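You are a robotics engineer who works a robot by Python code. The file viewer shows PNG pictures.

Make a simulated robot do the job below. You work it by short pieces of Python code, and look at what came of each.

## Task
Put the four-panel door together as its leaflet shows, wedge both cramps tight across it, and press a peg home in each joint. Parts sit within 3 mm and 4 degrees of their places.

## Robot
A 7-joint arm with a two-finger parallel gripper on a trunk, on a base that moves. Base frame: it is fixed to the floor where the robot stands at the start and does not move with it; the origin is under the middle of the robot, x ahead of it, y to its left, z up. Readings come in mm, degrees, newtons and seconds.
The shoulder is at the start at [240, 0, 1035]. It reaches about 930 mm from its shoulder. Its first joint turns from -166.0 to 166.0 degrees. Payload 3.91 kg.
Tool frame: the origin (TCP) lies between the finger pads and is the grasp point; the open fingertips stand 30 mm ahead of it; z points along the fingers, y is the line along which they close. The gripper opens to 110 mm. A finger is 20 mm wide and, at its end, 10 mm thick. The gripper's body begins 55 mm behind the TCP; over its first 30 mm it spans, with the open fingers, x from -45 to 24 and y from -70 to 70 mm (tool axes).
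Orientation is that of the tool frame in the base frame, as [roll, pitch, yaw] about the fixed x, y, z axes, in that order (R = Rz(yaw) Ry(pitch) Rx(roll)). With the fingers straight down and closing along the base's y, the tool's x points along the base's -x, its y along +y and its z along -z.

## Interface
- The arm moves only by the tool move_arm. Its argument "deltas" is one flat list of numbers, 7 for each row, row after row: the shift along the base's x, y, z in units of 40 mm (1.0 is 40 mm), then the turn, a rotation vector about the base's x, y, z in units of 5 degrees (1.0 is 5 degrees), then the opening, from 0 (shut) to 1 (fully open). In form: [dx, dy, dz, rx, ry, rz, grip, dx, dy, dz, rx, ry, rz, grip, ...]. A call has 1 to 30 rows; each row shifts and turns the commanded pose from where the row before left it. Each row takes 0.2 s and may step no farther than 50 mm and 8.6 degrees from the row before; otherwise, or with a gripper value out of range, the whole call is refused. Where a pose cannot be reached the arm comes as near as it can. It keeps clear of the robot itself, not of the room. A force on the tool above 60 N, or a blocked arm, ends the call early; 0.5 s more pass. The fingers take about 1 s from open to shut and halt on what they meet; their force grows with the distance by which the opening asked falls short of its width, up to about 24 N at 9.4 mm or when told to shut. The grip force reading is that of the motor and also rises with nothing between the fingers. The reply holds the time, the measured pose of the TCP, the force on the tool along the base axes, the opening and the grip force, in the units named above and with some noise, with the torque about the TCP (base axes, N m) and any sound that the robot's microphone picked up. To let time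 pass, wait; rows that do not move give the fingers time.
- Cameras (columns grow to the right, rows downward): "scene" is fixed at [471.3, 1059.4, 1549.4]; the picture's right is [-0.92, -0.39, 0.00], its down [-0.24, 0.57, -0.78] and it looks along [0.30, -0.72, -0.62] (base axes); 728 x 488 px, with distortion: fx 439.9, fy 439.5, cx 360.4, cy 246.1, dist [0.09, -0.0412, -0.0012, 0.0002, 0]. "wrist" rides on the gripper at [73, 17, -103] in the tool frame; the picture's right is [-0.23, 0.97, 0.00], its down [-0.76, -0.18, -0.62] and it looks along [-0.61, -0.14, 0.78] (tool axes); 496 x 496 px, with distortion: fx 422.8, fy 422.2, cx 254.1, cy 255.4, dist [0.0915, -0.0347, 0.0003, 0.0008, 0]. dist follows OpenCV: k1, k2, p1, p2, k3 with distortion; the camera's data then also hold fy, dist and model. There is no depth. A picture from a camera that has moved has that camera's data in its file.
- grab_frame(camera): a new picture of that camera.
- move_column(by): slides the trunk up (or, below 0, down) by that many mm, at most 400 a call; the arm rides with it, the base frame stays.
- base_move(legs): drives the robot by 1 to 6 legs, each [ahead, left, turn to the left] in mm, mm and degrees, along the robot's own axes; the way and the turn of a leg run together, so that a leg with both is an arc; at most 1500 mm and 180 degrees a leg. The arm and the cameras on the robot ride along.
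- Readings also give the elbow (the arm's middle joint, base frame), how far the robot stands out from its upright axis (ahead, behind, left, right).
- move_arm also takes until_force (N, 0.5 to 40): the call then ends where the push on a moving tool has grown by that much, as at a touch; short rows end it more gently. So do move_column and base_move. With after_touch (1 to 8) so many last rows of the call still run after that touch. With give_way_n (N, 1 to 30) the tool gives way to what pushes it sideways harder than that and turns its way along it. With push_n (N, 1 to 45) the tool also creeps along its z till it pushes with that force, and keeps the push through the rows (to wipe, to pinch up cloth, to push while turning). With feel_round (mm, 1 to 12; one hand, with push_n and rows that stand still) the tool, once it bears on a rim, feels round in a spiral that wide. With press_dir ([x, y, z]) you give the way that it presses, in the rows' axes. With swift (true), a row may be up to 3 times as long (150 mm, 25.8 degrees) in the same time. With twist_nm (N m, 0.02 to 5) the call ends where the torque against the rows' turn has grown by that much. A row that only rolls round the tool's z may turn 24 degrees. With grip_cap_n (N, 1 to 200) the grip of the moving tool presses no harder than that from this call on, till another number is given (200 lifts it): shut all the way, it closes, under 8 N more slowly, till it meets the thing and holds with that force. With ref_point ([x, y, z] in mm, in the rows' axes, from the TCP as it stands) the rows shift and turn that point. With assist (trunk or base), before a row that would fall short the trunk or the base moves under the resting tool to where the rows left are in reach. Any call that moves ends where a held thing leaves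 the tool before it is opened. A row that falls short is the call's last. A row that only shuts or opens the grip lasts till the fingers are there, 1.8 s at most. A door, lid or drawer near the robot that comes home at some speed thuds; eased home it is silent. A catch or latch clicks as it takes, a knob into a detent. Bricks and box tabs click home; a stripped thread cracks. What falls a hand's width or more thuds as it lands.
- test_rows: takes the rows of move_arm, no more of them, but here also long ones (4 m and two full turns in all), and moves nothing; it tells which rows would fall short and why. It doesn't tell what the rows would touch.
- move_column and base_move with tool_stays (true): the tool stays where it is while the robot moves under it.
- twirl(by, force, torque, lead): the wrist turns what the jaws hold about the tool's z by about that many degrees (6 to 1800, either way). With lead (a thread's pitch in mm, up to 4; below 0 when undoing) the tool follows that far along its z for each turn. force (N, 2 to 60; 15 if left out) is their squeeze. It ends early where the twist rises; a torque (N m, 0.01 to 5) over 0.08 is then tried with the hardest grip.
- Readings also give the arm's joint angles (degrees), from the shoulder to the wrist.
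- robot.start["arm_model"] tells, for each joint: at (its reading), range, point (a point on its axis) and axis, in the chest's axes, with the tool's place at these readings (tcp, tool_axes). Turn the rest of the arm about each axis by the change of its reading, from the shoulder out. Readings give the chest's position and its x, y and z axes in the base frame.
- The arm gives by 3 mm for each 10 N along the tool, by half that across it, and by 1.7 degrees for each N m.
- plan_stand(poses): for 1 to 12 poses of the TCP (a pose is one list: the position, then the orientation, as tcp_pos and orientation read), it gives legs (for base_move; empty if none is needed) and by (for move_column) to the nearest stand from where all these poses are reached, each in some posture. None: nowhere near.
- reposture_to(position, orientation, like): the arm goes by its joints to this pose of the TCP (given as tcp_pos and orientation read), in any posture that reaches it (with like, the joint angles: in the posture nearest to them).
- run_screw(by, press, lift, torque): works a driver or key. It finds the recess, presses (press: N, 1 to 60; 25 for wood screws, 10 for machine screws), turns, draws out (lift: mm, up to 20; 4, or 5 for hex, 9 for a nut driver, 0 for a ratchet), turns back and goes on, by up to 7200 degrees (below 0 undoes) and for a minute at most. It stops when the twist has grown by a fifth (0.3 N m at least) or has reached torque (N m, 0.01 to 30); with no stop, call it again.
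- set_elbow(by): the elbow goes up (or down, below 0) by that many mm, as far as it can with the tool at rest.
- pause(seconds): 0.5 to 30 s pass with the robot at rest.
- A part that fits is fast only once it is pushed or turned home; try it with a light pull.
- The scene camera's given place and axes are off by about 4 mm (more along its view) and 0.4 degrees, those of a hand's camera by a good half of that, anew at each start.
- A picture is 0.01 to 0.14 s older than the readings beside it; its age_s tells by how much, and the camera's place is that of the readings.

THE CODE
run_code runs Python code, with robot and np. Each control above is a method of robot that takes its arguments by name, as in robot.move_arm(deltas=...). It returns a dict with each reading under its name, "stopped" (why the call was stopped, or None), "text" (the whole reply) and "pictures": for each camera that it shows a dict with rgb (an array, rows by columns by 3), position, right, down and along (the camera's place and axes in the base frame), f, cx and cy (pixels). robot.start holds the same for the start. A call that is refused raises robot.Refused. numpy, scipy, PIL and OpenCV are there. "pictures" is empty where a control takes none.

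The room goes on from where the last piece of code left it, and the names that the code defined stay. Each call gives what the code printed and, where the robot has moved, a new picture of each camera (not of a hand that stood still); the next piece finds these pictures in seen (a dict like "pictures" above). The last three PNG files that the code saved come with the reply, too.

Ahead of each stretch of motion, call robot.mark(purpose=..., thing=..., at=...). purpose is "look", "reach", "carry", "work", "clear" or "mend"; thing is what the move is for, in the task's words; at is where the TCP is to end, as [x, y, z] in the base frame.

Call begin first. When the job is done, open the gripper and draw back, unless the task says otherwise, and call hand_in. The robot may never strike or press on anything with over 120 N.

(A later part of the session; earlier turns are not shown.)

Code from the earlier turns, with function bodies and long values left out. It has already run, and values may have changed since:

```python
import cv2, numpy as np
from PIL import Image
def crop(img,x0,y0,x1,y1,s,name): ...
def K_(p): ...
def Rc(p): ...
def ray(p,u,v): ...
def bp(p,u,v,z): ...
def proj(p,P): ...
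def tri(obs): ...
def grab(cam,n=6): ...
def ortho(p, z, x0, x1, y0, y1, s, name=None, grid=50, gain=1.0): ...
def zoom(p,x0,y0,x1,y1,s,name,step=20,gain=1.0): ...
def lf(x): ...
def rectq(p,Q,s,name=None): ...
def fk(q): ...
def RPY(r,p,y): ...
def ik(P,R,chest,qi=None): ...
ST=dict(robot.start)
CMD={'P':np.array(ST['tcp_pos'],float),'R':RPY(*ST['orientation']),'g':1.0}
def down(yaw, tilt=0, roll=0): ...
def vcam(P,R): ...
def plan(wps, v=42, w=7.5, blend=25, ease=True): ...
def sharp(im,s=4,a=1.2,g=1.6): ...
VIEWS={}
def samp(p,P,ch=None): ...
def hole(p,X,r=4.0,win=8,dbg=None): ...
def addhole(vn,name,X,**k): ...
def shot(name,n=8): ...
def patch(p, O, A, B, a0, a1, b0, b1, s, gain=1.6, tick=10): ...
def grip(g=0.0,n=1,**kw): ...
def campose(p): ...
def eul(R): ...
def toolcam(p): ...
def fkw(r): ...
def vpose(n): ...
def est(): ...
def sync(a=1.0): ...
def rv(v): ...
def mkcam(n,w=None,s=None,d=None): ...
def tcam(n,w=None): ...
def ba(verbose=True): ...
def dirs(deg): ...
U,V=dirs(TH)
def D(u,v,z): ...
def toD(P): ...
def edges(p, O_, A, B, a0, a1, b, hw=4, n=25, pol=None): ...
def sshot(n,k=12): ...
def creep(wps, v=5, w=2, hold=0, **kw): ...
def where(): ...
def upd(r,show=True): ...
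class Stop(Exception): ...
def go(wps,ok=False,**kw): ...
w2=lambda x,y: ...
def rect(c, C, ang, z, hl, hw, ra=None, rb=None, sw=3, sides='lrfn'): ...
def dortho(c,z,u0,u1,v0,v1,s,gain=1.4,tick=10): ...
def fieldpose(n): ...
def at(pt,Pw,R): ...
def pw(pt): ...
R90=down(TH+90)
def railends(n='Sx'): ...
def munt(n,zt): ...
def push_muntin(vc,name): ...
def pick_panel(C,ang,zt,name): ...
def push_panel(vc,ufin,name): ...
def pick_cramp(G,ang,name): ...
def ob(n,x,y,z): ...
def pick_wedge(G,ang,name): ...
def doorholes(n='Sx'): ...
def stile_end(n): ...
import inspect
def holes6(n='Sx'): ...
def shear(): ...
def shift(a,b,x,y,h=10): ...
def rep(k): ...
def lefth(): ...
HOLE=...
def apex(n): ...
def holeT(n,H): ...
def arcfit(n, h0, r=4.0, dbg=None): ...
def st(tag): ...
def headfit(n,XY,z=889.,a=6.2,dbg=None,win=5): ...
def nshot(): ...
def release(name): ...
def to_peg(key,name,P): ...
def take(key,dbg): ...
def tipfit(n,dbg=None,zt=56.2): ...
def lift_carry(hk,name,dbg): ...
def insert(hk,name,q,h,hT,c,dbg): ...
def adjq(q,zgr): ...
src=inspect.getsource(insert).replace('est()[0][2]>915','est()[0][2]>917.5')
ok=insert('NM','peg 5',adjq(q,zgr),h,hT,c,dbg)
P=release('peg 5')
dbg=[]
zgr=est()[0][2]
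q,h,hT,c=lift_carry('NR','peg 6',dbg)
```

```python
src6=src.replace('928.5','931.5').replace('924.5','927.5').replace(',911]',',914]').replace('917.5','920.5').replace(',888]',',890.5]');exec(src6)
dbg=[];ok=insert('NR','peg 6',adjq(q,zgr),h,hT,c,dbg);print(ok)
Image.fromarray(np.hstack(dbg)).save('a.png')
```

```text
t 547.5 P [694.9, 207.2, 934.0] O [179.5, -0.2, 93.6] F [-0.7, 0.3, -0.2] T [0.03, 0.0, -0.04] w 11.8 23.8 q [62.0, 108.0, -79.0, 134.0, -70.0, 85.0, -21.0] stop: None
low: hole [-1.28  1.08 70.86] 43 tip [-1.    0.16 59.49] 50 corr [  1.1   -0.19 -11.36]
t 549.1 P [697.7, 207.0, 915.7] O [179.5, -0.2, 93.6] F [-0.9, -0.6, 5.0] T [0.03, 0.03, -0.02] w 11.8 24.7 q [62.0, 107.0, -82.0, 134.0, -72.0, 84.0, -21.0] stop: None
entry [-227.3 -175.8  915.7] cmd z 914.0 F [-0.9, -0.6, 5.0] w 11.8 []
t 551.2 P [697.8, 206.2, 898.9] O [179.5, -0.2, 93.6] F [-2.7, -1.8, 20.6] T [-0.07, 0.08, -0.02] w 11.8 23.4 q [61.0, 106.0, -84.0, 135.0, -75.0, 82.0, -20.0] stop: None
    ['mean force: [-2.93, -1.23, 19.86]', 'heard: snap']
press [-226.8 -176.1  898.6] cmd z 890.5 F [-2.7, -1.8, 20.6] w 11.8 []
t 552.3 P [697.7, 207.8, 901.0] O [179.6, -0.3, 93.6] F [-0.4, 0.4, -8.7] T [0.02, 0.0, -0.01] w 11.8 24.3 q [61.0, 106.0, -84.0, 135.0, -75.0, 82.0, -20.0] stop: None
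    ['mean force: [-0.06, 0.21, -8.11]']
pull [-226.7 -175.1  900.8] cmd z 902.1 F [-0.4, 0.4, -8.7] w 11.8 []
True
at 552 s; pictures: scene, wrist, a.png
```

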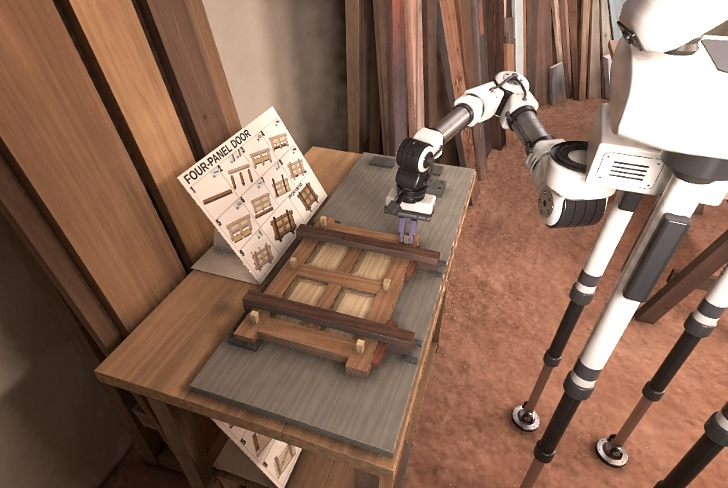

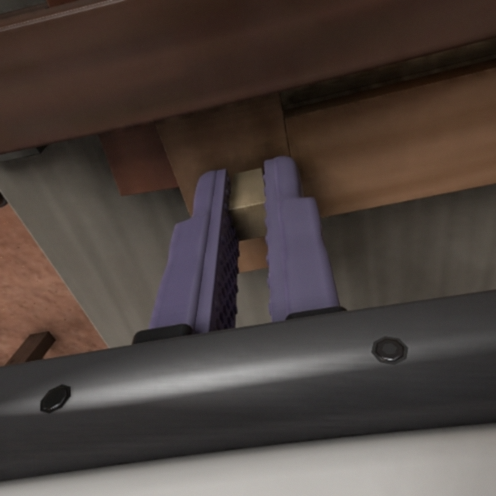

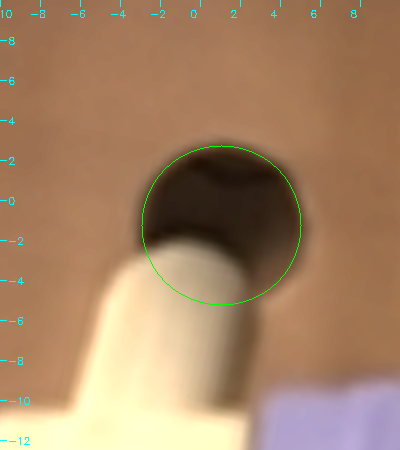

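```python
P=release('peg 6')
Pup=np.r_[P[:2],985]
robot.mark(purpose='clear',thing='peg 6',at=Pup.round(1).tolist())
go([(np.r_[P[:2],935],R90,.25),(Pup,R90,.6)],v=25)
n=nshot();c=mkcam(n);S=sshot('S120',20);print(n)
Image.fromarray(VIEWS[n]['rgb']).resize((992,992),Image.BICUBIC).save('a.png')
Image.fromarray(S['rgb'][195:395,220:460]).resize((1320,1100),Image.BICUBIC).save('b.png')
a=cv2.cvtColor(VIEWS['S90']['rgb'],cv2.COLOR_RGB2GRAY).astype(np.float32);b=cv2.cvtColor(S['rgb'],cv2.COLOR_RGB2GRAY).astype(np.float32)
k=a[380:440,220:380].mean()/b[380:440,220:380].mean()
d=np.clip(128+3*(b*k-a),0,255).astype(np.uint8);Image.fromarray(d[195:395,220:460]).resize((1320,1100),Image.BICUBIC).save('c.png')
for nm,(x,y,h_) in dict(wedgeL=(380,358,6),wedgeR=(411,273,6),crampL_near=(412,340,7),crampR_near=(436,258,6),crampL_far=(248,298,6),nearstile_end=(352,368,6),farstile_end=(238,334,6),board=(193,388,10)).items(): print(nm,shift(a,b,x,y,h_))
```

```text
t 554.0 P [698.3, 208.1, 899.9] O [179.5, -0.3, 93.6] F [0.7, -0.4, -0.4] T [0.01, 0.01, 0.0] w 24.7 0.1 q [61.0, 106.0, -84.0, 135.0, -75.0, 82.0, -20.0] stop: None
    ['mean force: [-0.3, -0.35, -0.54]']
t 555.7 P [699.1, 206.5, 985.1] O [179.2, -0.1, 93.7] F [0.2, 0.0, 0.3] T [0.0, 0.0, -0.02] w 66.6 0.1 q [62.0, 109.0, -71.0, 130.0, -64.0, 91.0, -22.0] stop: None
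w127
wedgeL [0.3100000023841858, -0.6499999761581421]
wedgeR None
crampL_near [-0.15000000596046448, -0.0]
crampR_near [-0.18000000715255737, -0.25999999046325684]
crampL_far [-0.07000000029802322, 0.03999999910593033]
nearstile_end [0.10999999940395355, 0.15000000596046448]
farstile_end [0.03999999910593033, -0.12999999523162842]
board [0.05000000074505806, -0.009999999776482582]
at 556 s; pictures: scene, wrist, a.png, b.png, c.png
```

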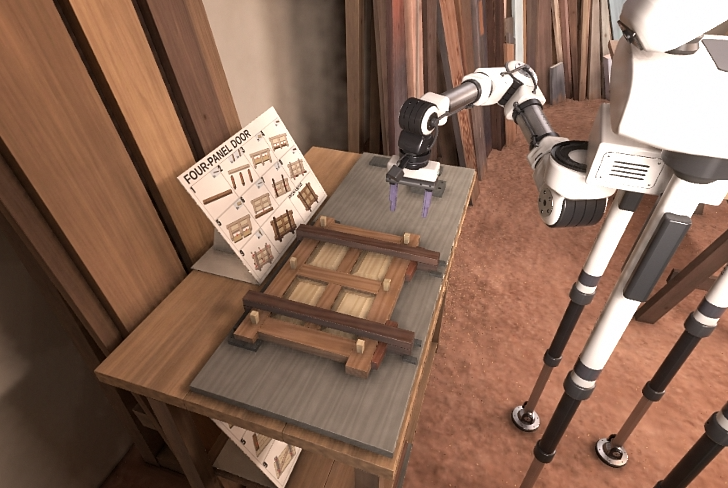

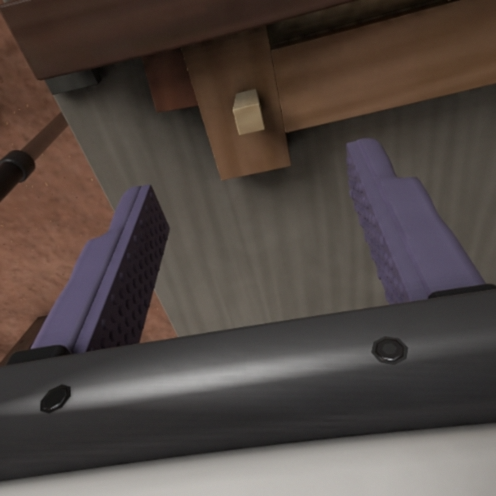

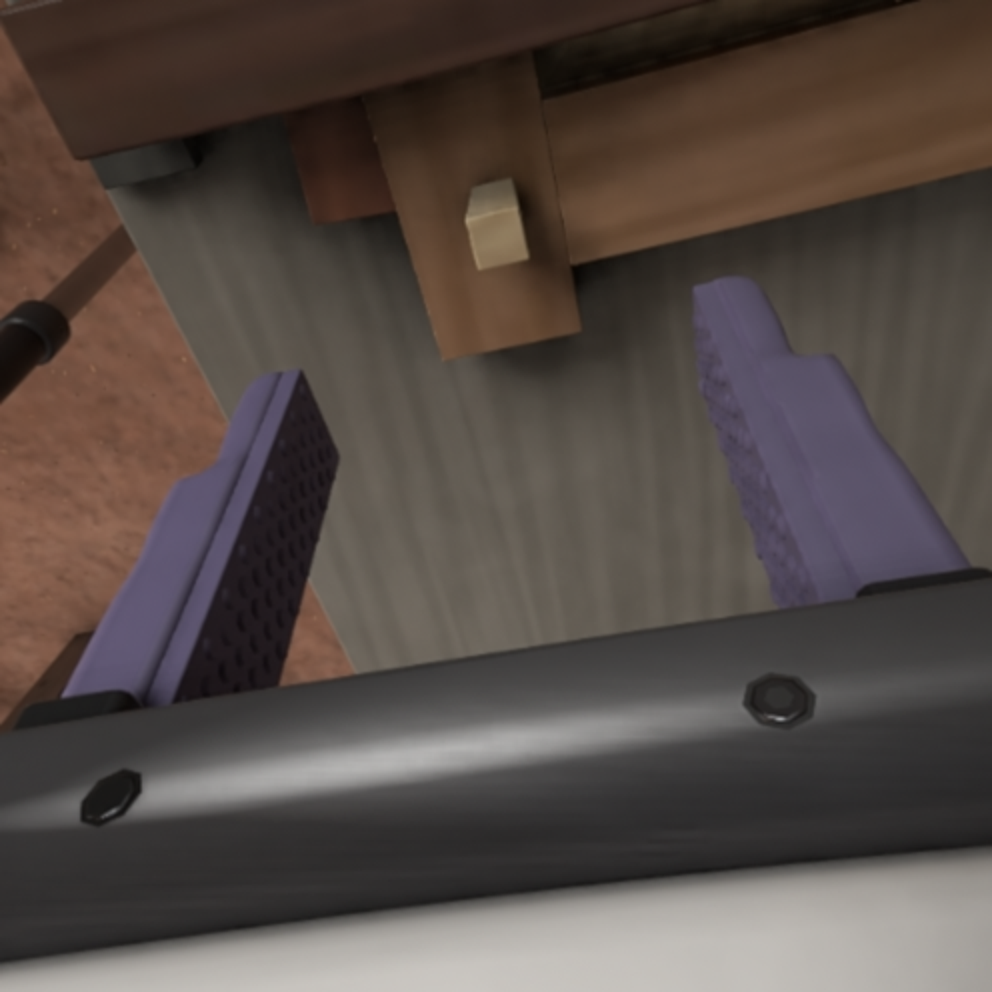

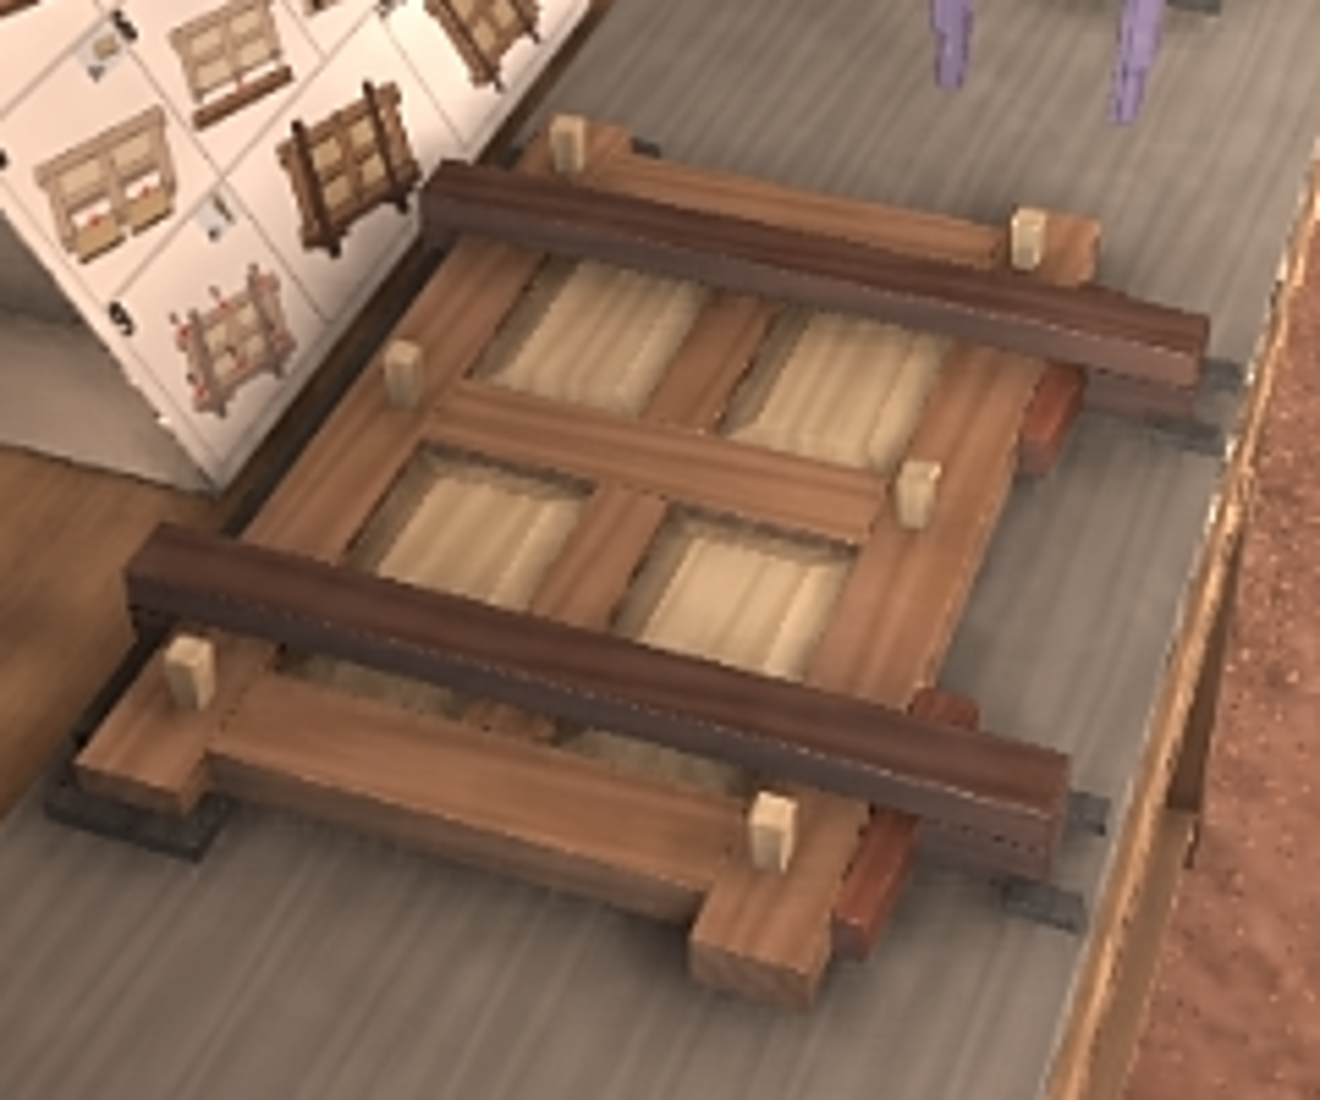

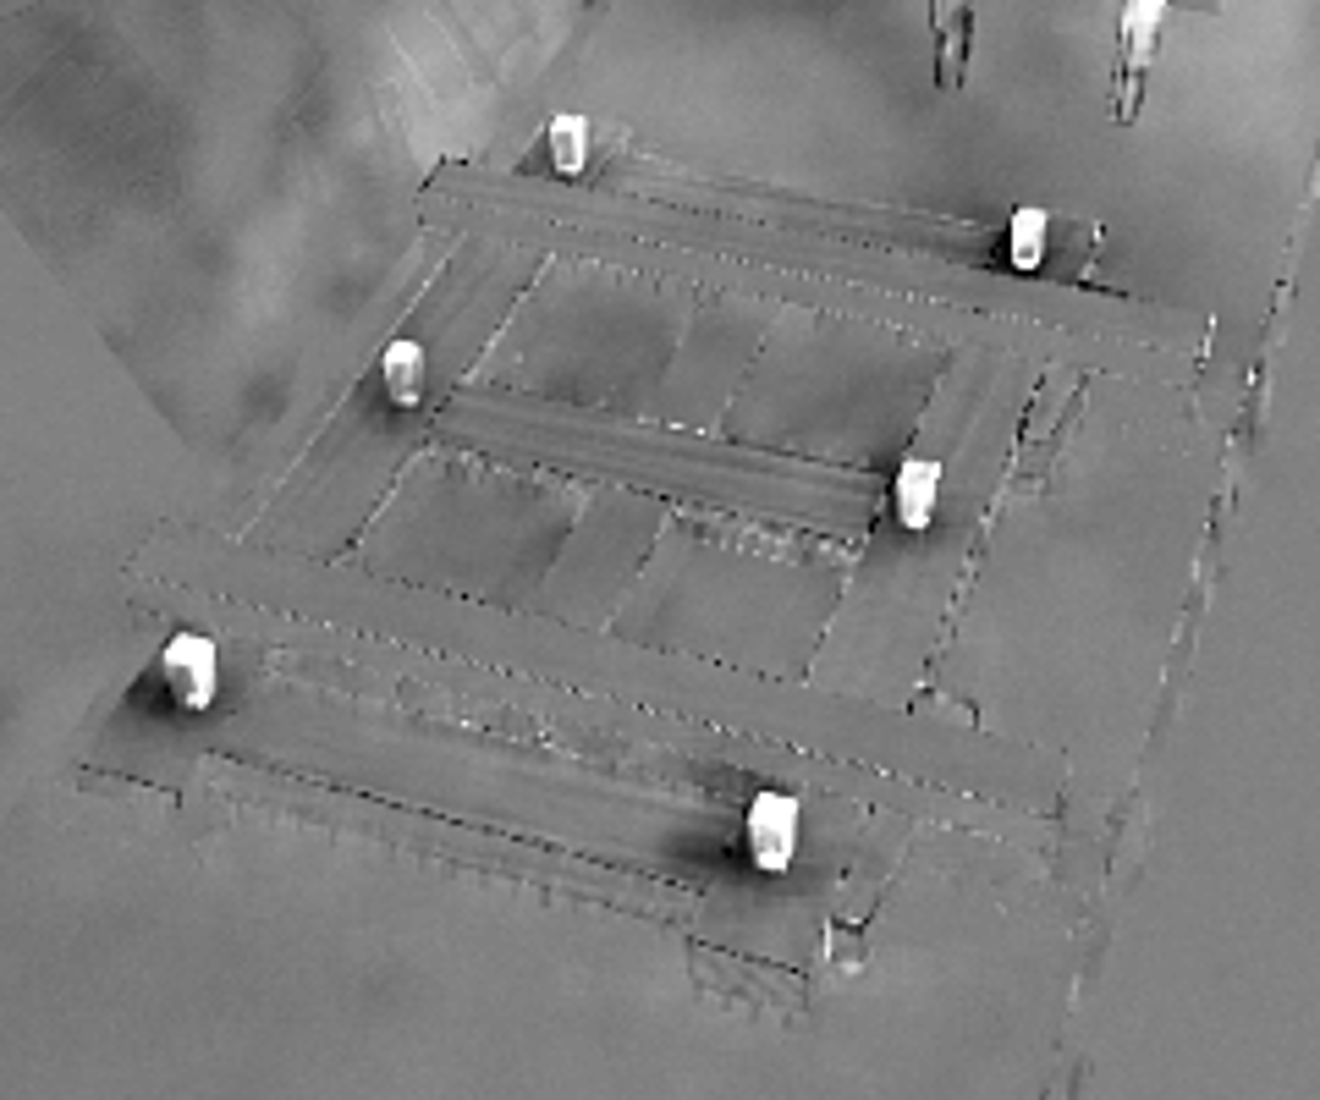

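```python
def redprof(n,u,z,v0,v1):
    S=mkcam(n);vs=np.arange(v0,v1,.25);us=u+np.arange(-3,3.1,1)
    Pts=np.array([[D(uu,v,z) for v in vs] for uu in us]).reshape(-1,3);uv=proj(S,Pts).astype(np.float32)
    im=S['rgb'].astype(np.float32);val=cv2.remap(im,uv[:,0].reshape(len(us),-1),uv[:,1].reshape(len(us),-1),cv2.INTER_CUBIC).mean(0)
    return vs,val
def edge_v(n,u,z,v0,v1):
    vs,val=redprof(n,u,z,v0,v1);r=(val[:,0]-val[:,1])/val.sum(1);a,b=r[:12].mean(),r[-12:].mean();f=np.clip((r-b)/(a-b),0,1);return round(v0+f.sum()*.25,2)
for n in('S86','S90','S99','S120'):
    print(n,'left thick',edge_v(n,-267,860,72,104),'left tip',edge_v(n,-260,840,185,215),'right tip',edge_v(n,-260,840,-72,-42))
ims=[dortho(mkcam(n),860,-290,-235,-110,230,4,gain=1.5) for n in('S86','S90','S99','S120')]
Image.fromarray(np.vstack(ims)).save('a.png')
c=mkcam('w127');Image.fromarray(dortho(c,860,-300,-200,-230,-120,8,gain=2)).save('b.png')
c=mkcam('w86');Image.fromarray(dortho(c,860,-300,-200,-230,-120,8,gain=1.6)).save('c.png')
```

```text
S86 left thick 84.32 left tip 194.02 right tip -58.23
S90 left thick 88.92 left tip 197.04 right tip -58.91
S99 left thick 87.45 left tip 195.86 right tip -60.01
S120 left thick 84.83 left tip 194.09 right tip -62.27
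at 556 s; pictures: a.png, b.png, c.png
```

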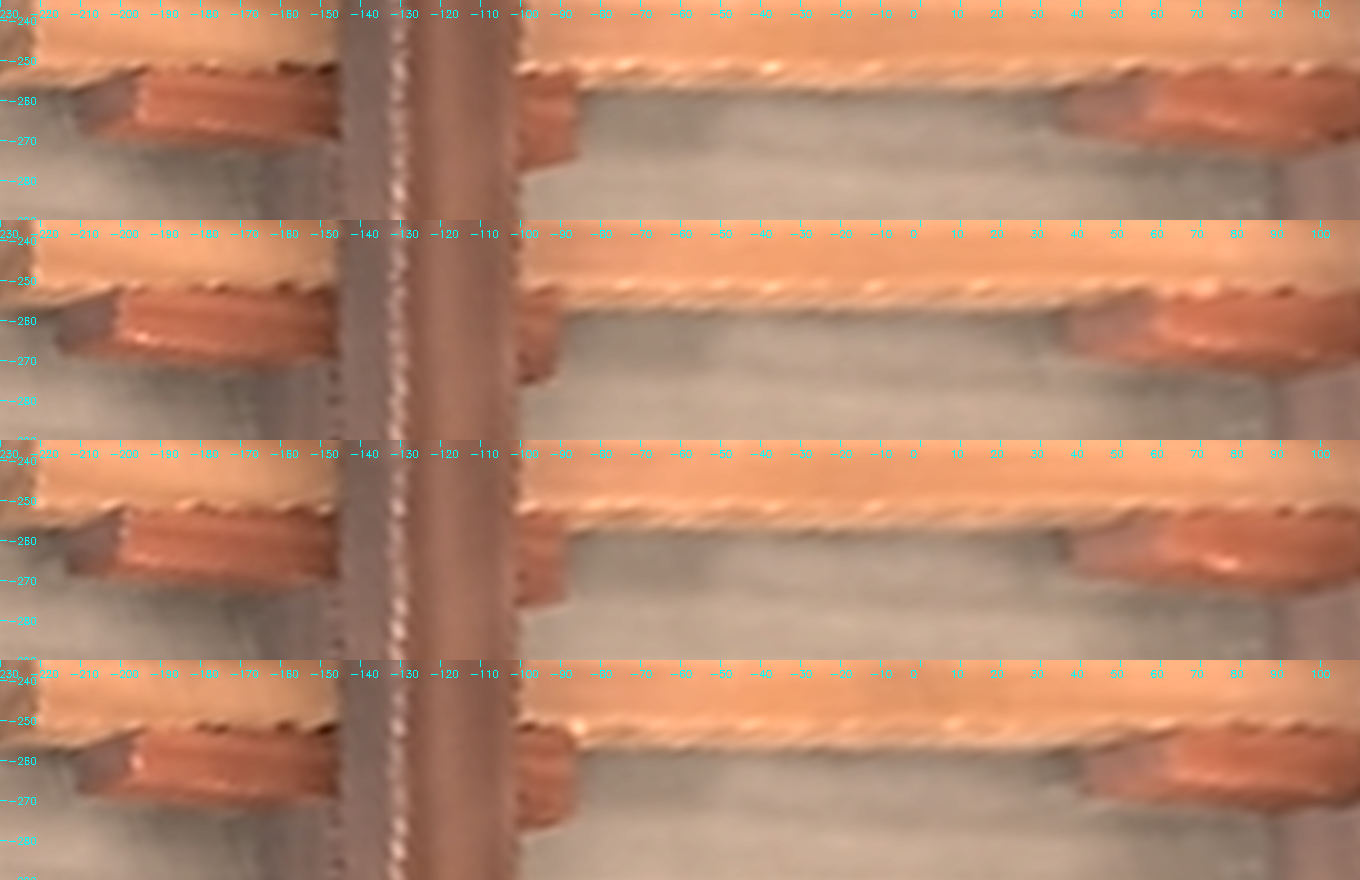

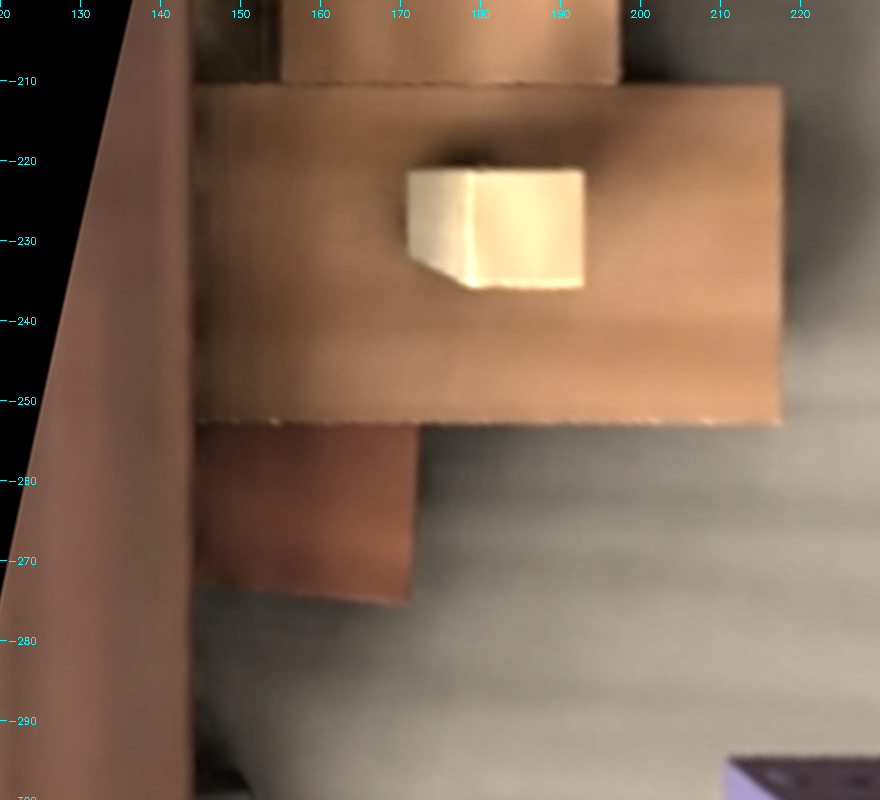

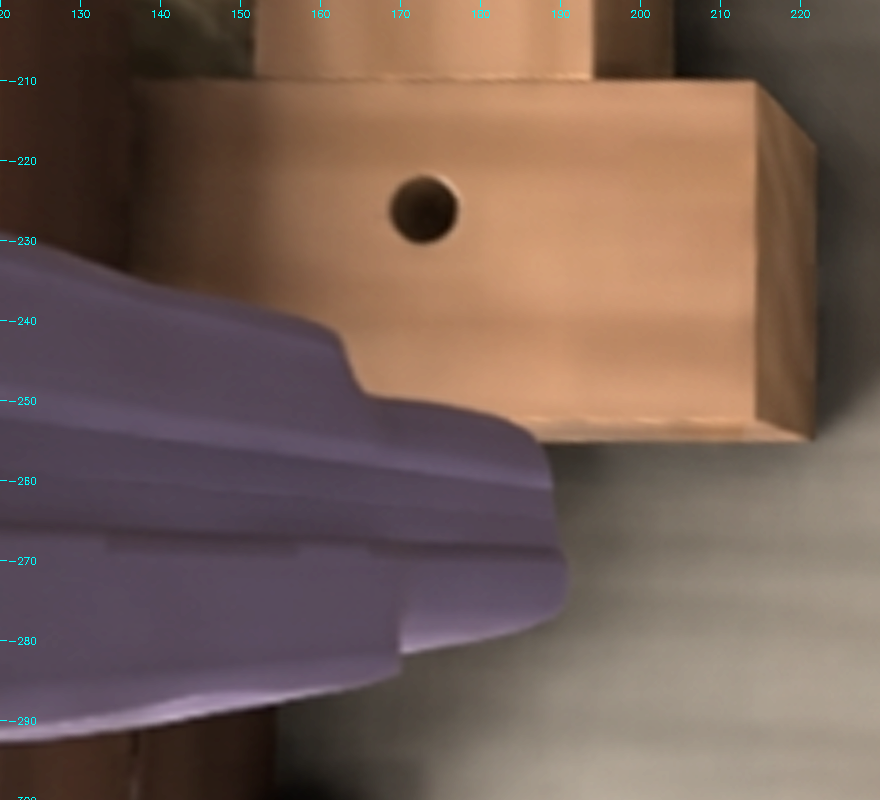

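```python
Pr=D(-269.5,-197,879)
robot.mark(purpose='mend',thing='second wedge',at=D(-268,-177,879).round(1).tolist())
go([(D(-268,-197,930),R90,0),(Pr,R90,0)],v=20);where()
n=nshot();c=mkcam(n);Image.fromarray(dortho(c,860,-310,-210,-230,-120,8,gain=2)).save('b.png')
```

```text
t 557.9 P [656.6, 182.9, 880.6] O [179.1, -0.1, 93.7] F [0.2, 0.3, -0.4] T [0.02, 0.02, -0.03] w 0.0 18.8 q [68.0, 103.0, -84.0, 144.0, -79.0, 83.0, -19.0] stop: None
door [-269.3 -196.9  880.2] [ 1.7919e+02 -8.0000e-02  9.3650e+01] cmd [-269.5 -197.   879. ]
at 558 s; pictures: scene, wrist, b.png
```

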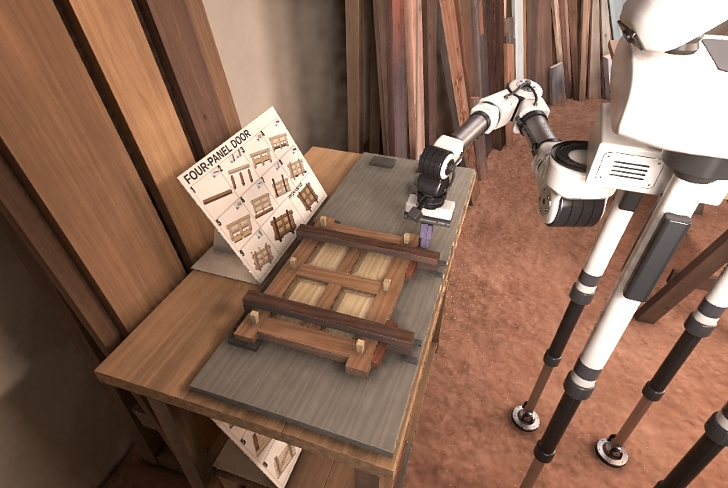

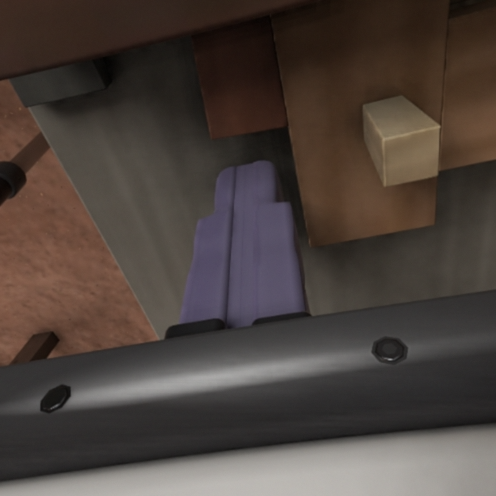

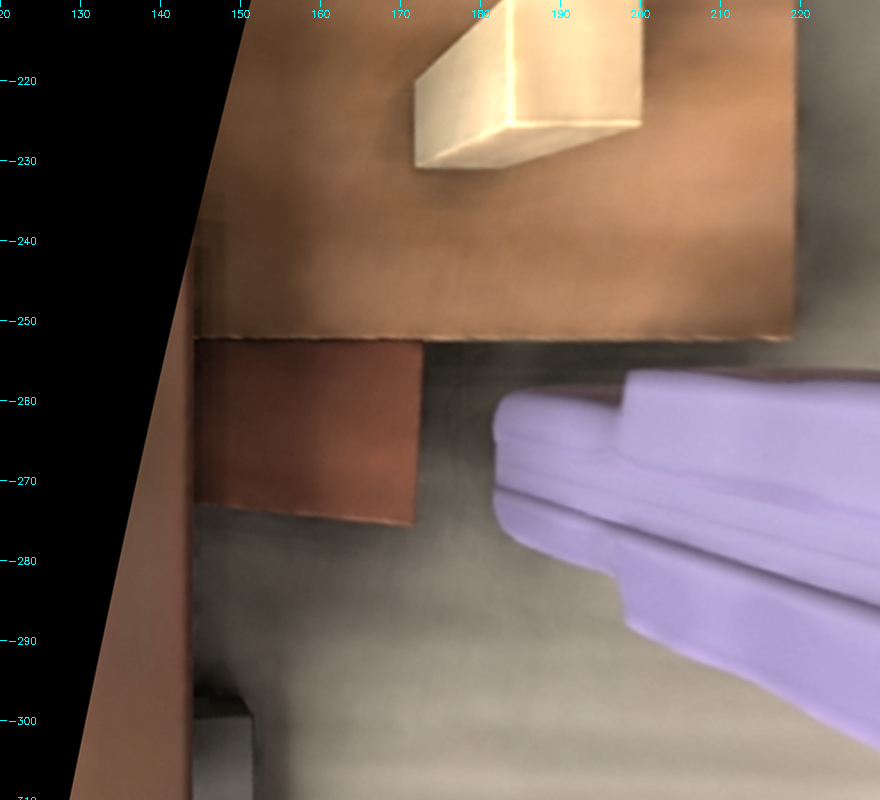

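```python
def drive(v_first,u,z,Ft=29.):
    r=creep([(D(u,v_first,z),R90,0)],v=3.5,hold=2)
    for k in range(4):
        F=np.array(ST['ft_force']);print(k,'Fv',round(F@V,1),'Fu',round(F@U,1),toD(est()[0]).round(1),'cmd v',toD(CMD['P'])[1].round(1))
        if -F@V>Ft-2.5 or r['stopped'] or k==3: break
        r=creep([(CMD['P']+V*float(np.clip((Ft+F@V)/2.7,1.5,6)),R90,0)],v=2,hold=2)
drive(-170,-268,878)
n=nshot();c=mkcam(n);Image.fromarray(dortho(c,860,-310,-210,-230,-120,8,gain=2)).save('b.png')
S=sshot('S121');print('right tip',edge_v('S121',-260,840,-72,-42))
b=cv2.cvtColor(S['rgb'],cv2.COLOR_RGB2GRAY).astype(np.float32);print('board',shift(a,b,193,388,10),'stile',shift(a,b,352,368,6))
```

```text
t 560.0 P [657.1, 199.5, 881.4] O [179.3, 1.0, 93.5] F [-3.3, -23.9, 3.4] T [-0.5, 0.05, 0.0] w 0.0 18.4 q [64.0, 104.0, -85.0, 143.0, -78.0, 83.0, -14.0] stop: None
    ['mean force: [-2.67, -23.48, 3.4]']
0 Fv -23.6 Fu -4.8 [-268.2 -179.7  881.3] cmd v -170.0
t 560.7 P [656.3, 201.5, 881.4] O [179.3, 1.4, 93.2] F [-2.3, -29.7, 6.4] T [-0.58, 0.04, 0.02] w 0.0 18.9 q [63.0, 104.0, -85.0, 143.0, -78.0, 83.0, -14.0] stop: None
    ['mean force: [-2.89, -28.92, 6.8]']
1 Fv -29.5 Fu -4.2 [-268.6 -178.   880.9] cmd v -168.0
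right tip -59.54
board [-0.009999999776482582, 0.009999999776482582] stile [-0.11999999731779099, 0.4000000059604645]
at 561 s; pictures: scene, wrist, b.png
```

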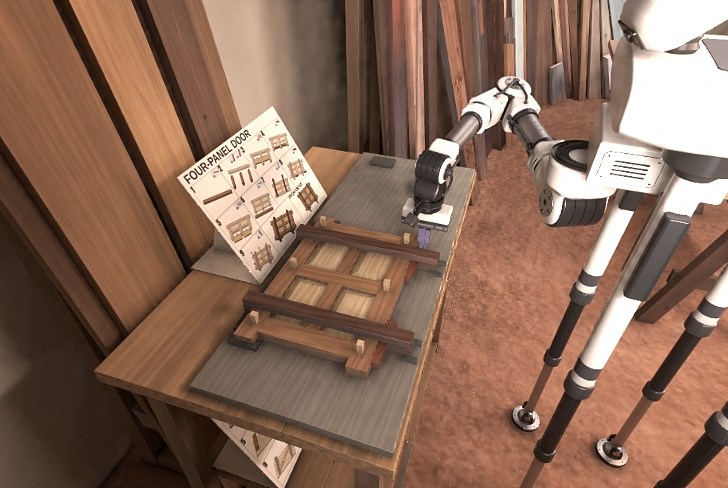

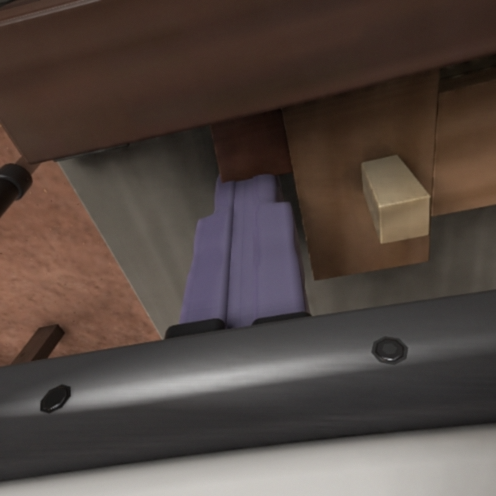

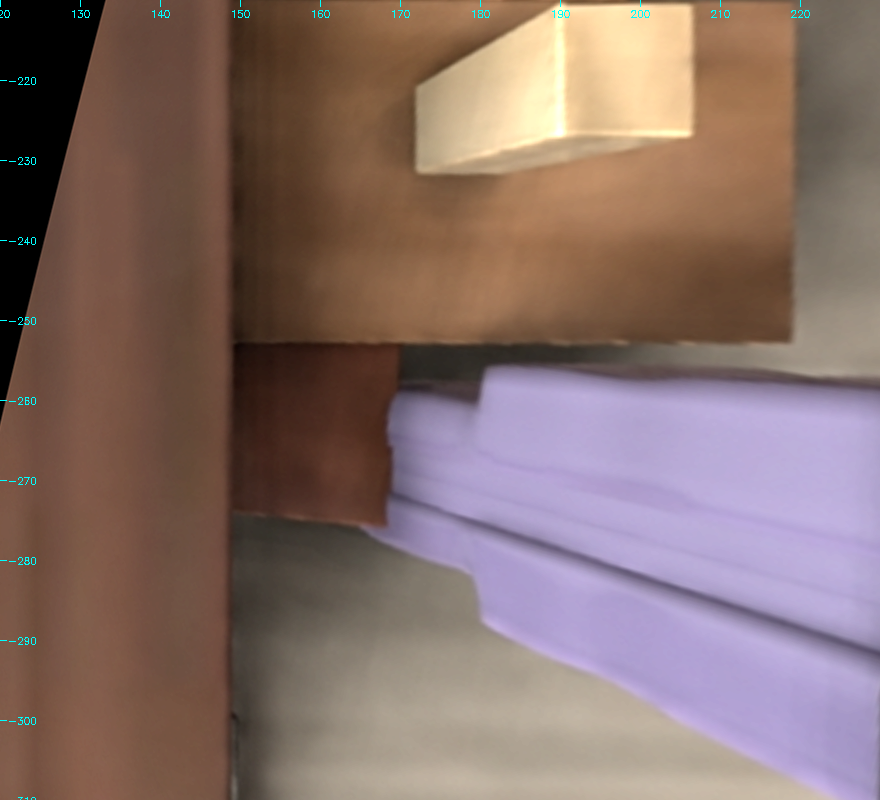

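```python
robot.mark(purpose='mend',thing='first wedge',at=D(-268,82,879).round(1).tolist())
go([(D(-269,-194,882),R90,0),(D(-269,-194,932),R90,0)],v=24)
go([(D(-270,25,930),R90,0),(D(-269.5,58,879),R90,0)],v=42);where()
P=toD(est()[0]);assert abs(P[0]+269)<4 and abs(ST['ft_force'][2])<3
drive(89,-267.5-(P[0]+269.5)*.5,878)
n=nshot();c=mkcam(n);Image.fromarray(dortho(c,860,-310,-210,40,150,8,gain=2)).save('b.png')
S=sshot('S122');print('left tip',edge_v('S122',-260,840,185,215),'right tip',edge_v('S122',-260,840,-72,-42))
b=cv2.cvtColor(S['rgb'],cv2.COLOR_RGB2GRAY).astype(np.float32);print('board',shift(a,b,193,388,10),'stile',shift(a,b,352,368,6))
```

```text
t 562.3 P [658.2, 184.2, 932.0] O [179.1, -0.2, 93.6] F [-0.1, -0.6, 0.8] T [0.0, 0.01, 0.02] w 0.0 19.2 q [69.0, 105.0, -75.0, 141.0, -70.0, 87.0, -20.0] stop: None
t 564.6 P [642.0, 433.7, 880.2] O [179.1, -0.1, 93.6] F [-0.3, 0.6, -0.5] T [-0.02, -0.01, 0.01] w 0.0 18.3 q [18.0, 104.0, -90.0, 126.0, -79.0, 82.0, 13.0] stop: None
door [-268.6   54.5  880.4] [ 1.7918e+02 -6.0000e-02  9.3550e+01] cmd [-269.5   58.   879. ]
t 566.8 P [641.0, 458.5, 880.1] O [179.1, 1.1, 93.4] F [2.6, -20.0, 2.2] T [-0.36, -0.04, -0.04] w 0.0 19.0 q [13.0, 105.0, -91.0, 122.0, -78.0, 83.0, 14.0] stop: None
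    ['mean force: [2.3, -18.86, 2.73]']
0 Fv -20.1 Fu 1.3 [-267.    79.6  879.6] cmd v 89.0
t 567.7 P [641.0, 460.9, 878.8] O [179.2, 1.3, 93.5] F [0.0, -26.0, 5.7] T [-0.42, -0.02, -0.03] w 0.0 18.9 q [13.0, 105.0, -91.0, 121.0, -78.0, 83.0, 14.0] stop: None
    ['mean force: [1.01, -25.16, 4.47]']
1 Fv -25.9 Fu -1.6 [-267.2   81.9  879.4] cmd v 92.3
t 568.4 P [641.5, 460.9, 879.4] O [179.1, 1.5, 93.3] F [1.9, -26.1, 5.5] T [-0.48, -0.07, -0.06] w 0.0 19.2 q [12.0, 105.0, -91.0, 121.0, -78.0, 83.0, 14.0] stop: None
    ['mean force: [2.24, -27.11, 5.43]']
2 Fv -26.2 Fu 0.2 [-266.8   82.1  879.7] cmd v 93.8
t 569.1 P [640.3, 461.1, 879.1] O [179.2, 1.6, 93.5] F [0.1, -31.1, 5.5] T [-0.57, -0.05, -0.02] w 0.0 19.1 q [12.0, 105.0, -91.0, 121.0, -78.0, 83.0, 14.0] stop: None
    ['mean force: [0.8, -30.7, 5.64]']
3 Fv -31.0 Fu -1.9 [-267.8   82.3  879.7] cmd v 95.3
left tip 197.13 right tip -50.54
board [0.15000000596046448, -0.009999999776482582] stile [0.019999999552965164, 0.9599999785423279]
at 569 s; pictures: scene, wrist, b.png
```

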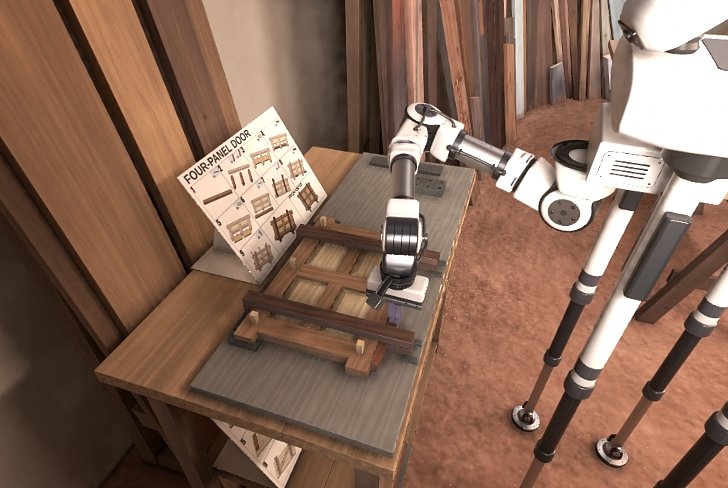

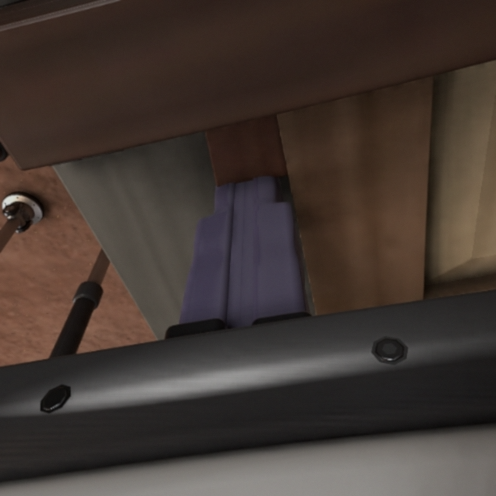

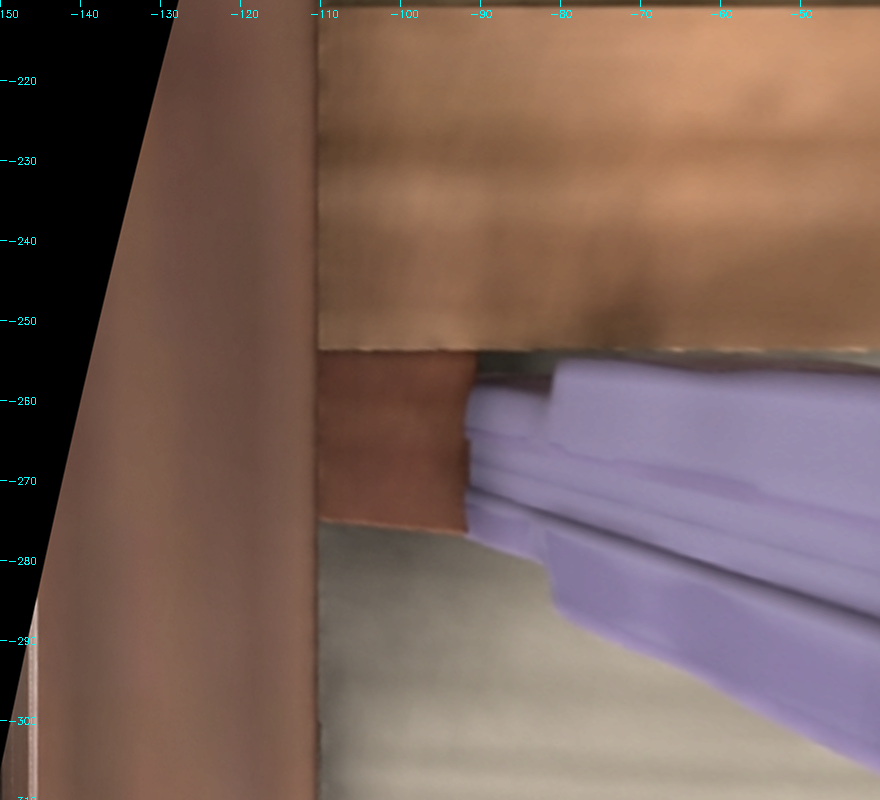

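```python
Pend=D(-280,-90,1060)
robot.mark(purpose='clear',thing='door',at=Pend.round(1).tolist())
go([(D(-269,66,883),R90,0),(D(-270,62,940),R90,0),(Pend,R90,1.0)],v=38)
S=sshot('S123',20);n=nshot();c=mkcam(n)
print('left thick',edge_v('S123',-267,860,72,104),'left tip',edge_v('S123',-260,840,185,215),'right tip',edge_v('S123',-260,840,-72,-42))
b=cv2.cvtColor(S['rgb'],cv2.COLOR_RGB2GRAY).astype(np.float32)
for nm,(x,y,h_) in dict(nearstile_end=(356,372,6),farstile_end=(238,334,6),board=(193,388,10),leaflet=(272,110,10)).items(): print(nm,shift(a,b,x,y,h_))
im=cv2.resize(S['rgb'][195:395,220:460],(1320,1100),interpolation=cv2.INTER_CUBIC)
for k_,H in HOLE.items():
    for z in(863.3,888.5):
        pts=np.array([np.r_[H[:2],z]+U*i*5.8+V*j*5.8 for i,j in((1,1),(1,-1),(-1,-1),(-1,1))]);uv=(proj(S,pts)-[220,195]+.5)*5.5
        if z>870:cv2.polylines(im,[uv.astype(np.int32)],True,(0,255,0),1)
Image.fromarray(im).save('a.png')
Image.fromarray(dortho(S,863.3,-330,60,-260,260,2.5)).save('b.png')
Image.fromarray(VIEWS[n]['rgb']).resize((992,992),Image.BICUBIC).save('c.png')
```

```text
t 571.6 P [640.7, 288.0, 1059.7] O [179.1, -0.1, 93.8] F [0.0, 1.2, -0.3] T [0.03, -0.02, -0.04] w 109.3 0.1 q [46.0, 108.0, -57.0, 129.0, -56.0, 102.0, -2.0] stop: None
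left thick 90.02 left tip 197.32 right tip -59.78
nearstile_end [-0.009999999776482582, -0.03999999910593033]
farstile_end [-0.23000000417232513, 0.18000000715255737]
board [0.019999999552965164, -0.019999999552965164]
leaflet [0.05999999865889549, -0.10000000149011612]
at 572 s; pictures: scene, wrist, a.png, b.png, c.png
```

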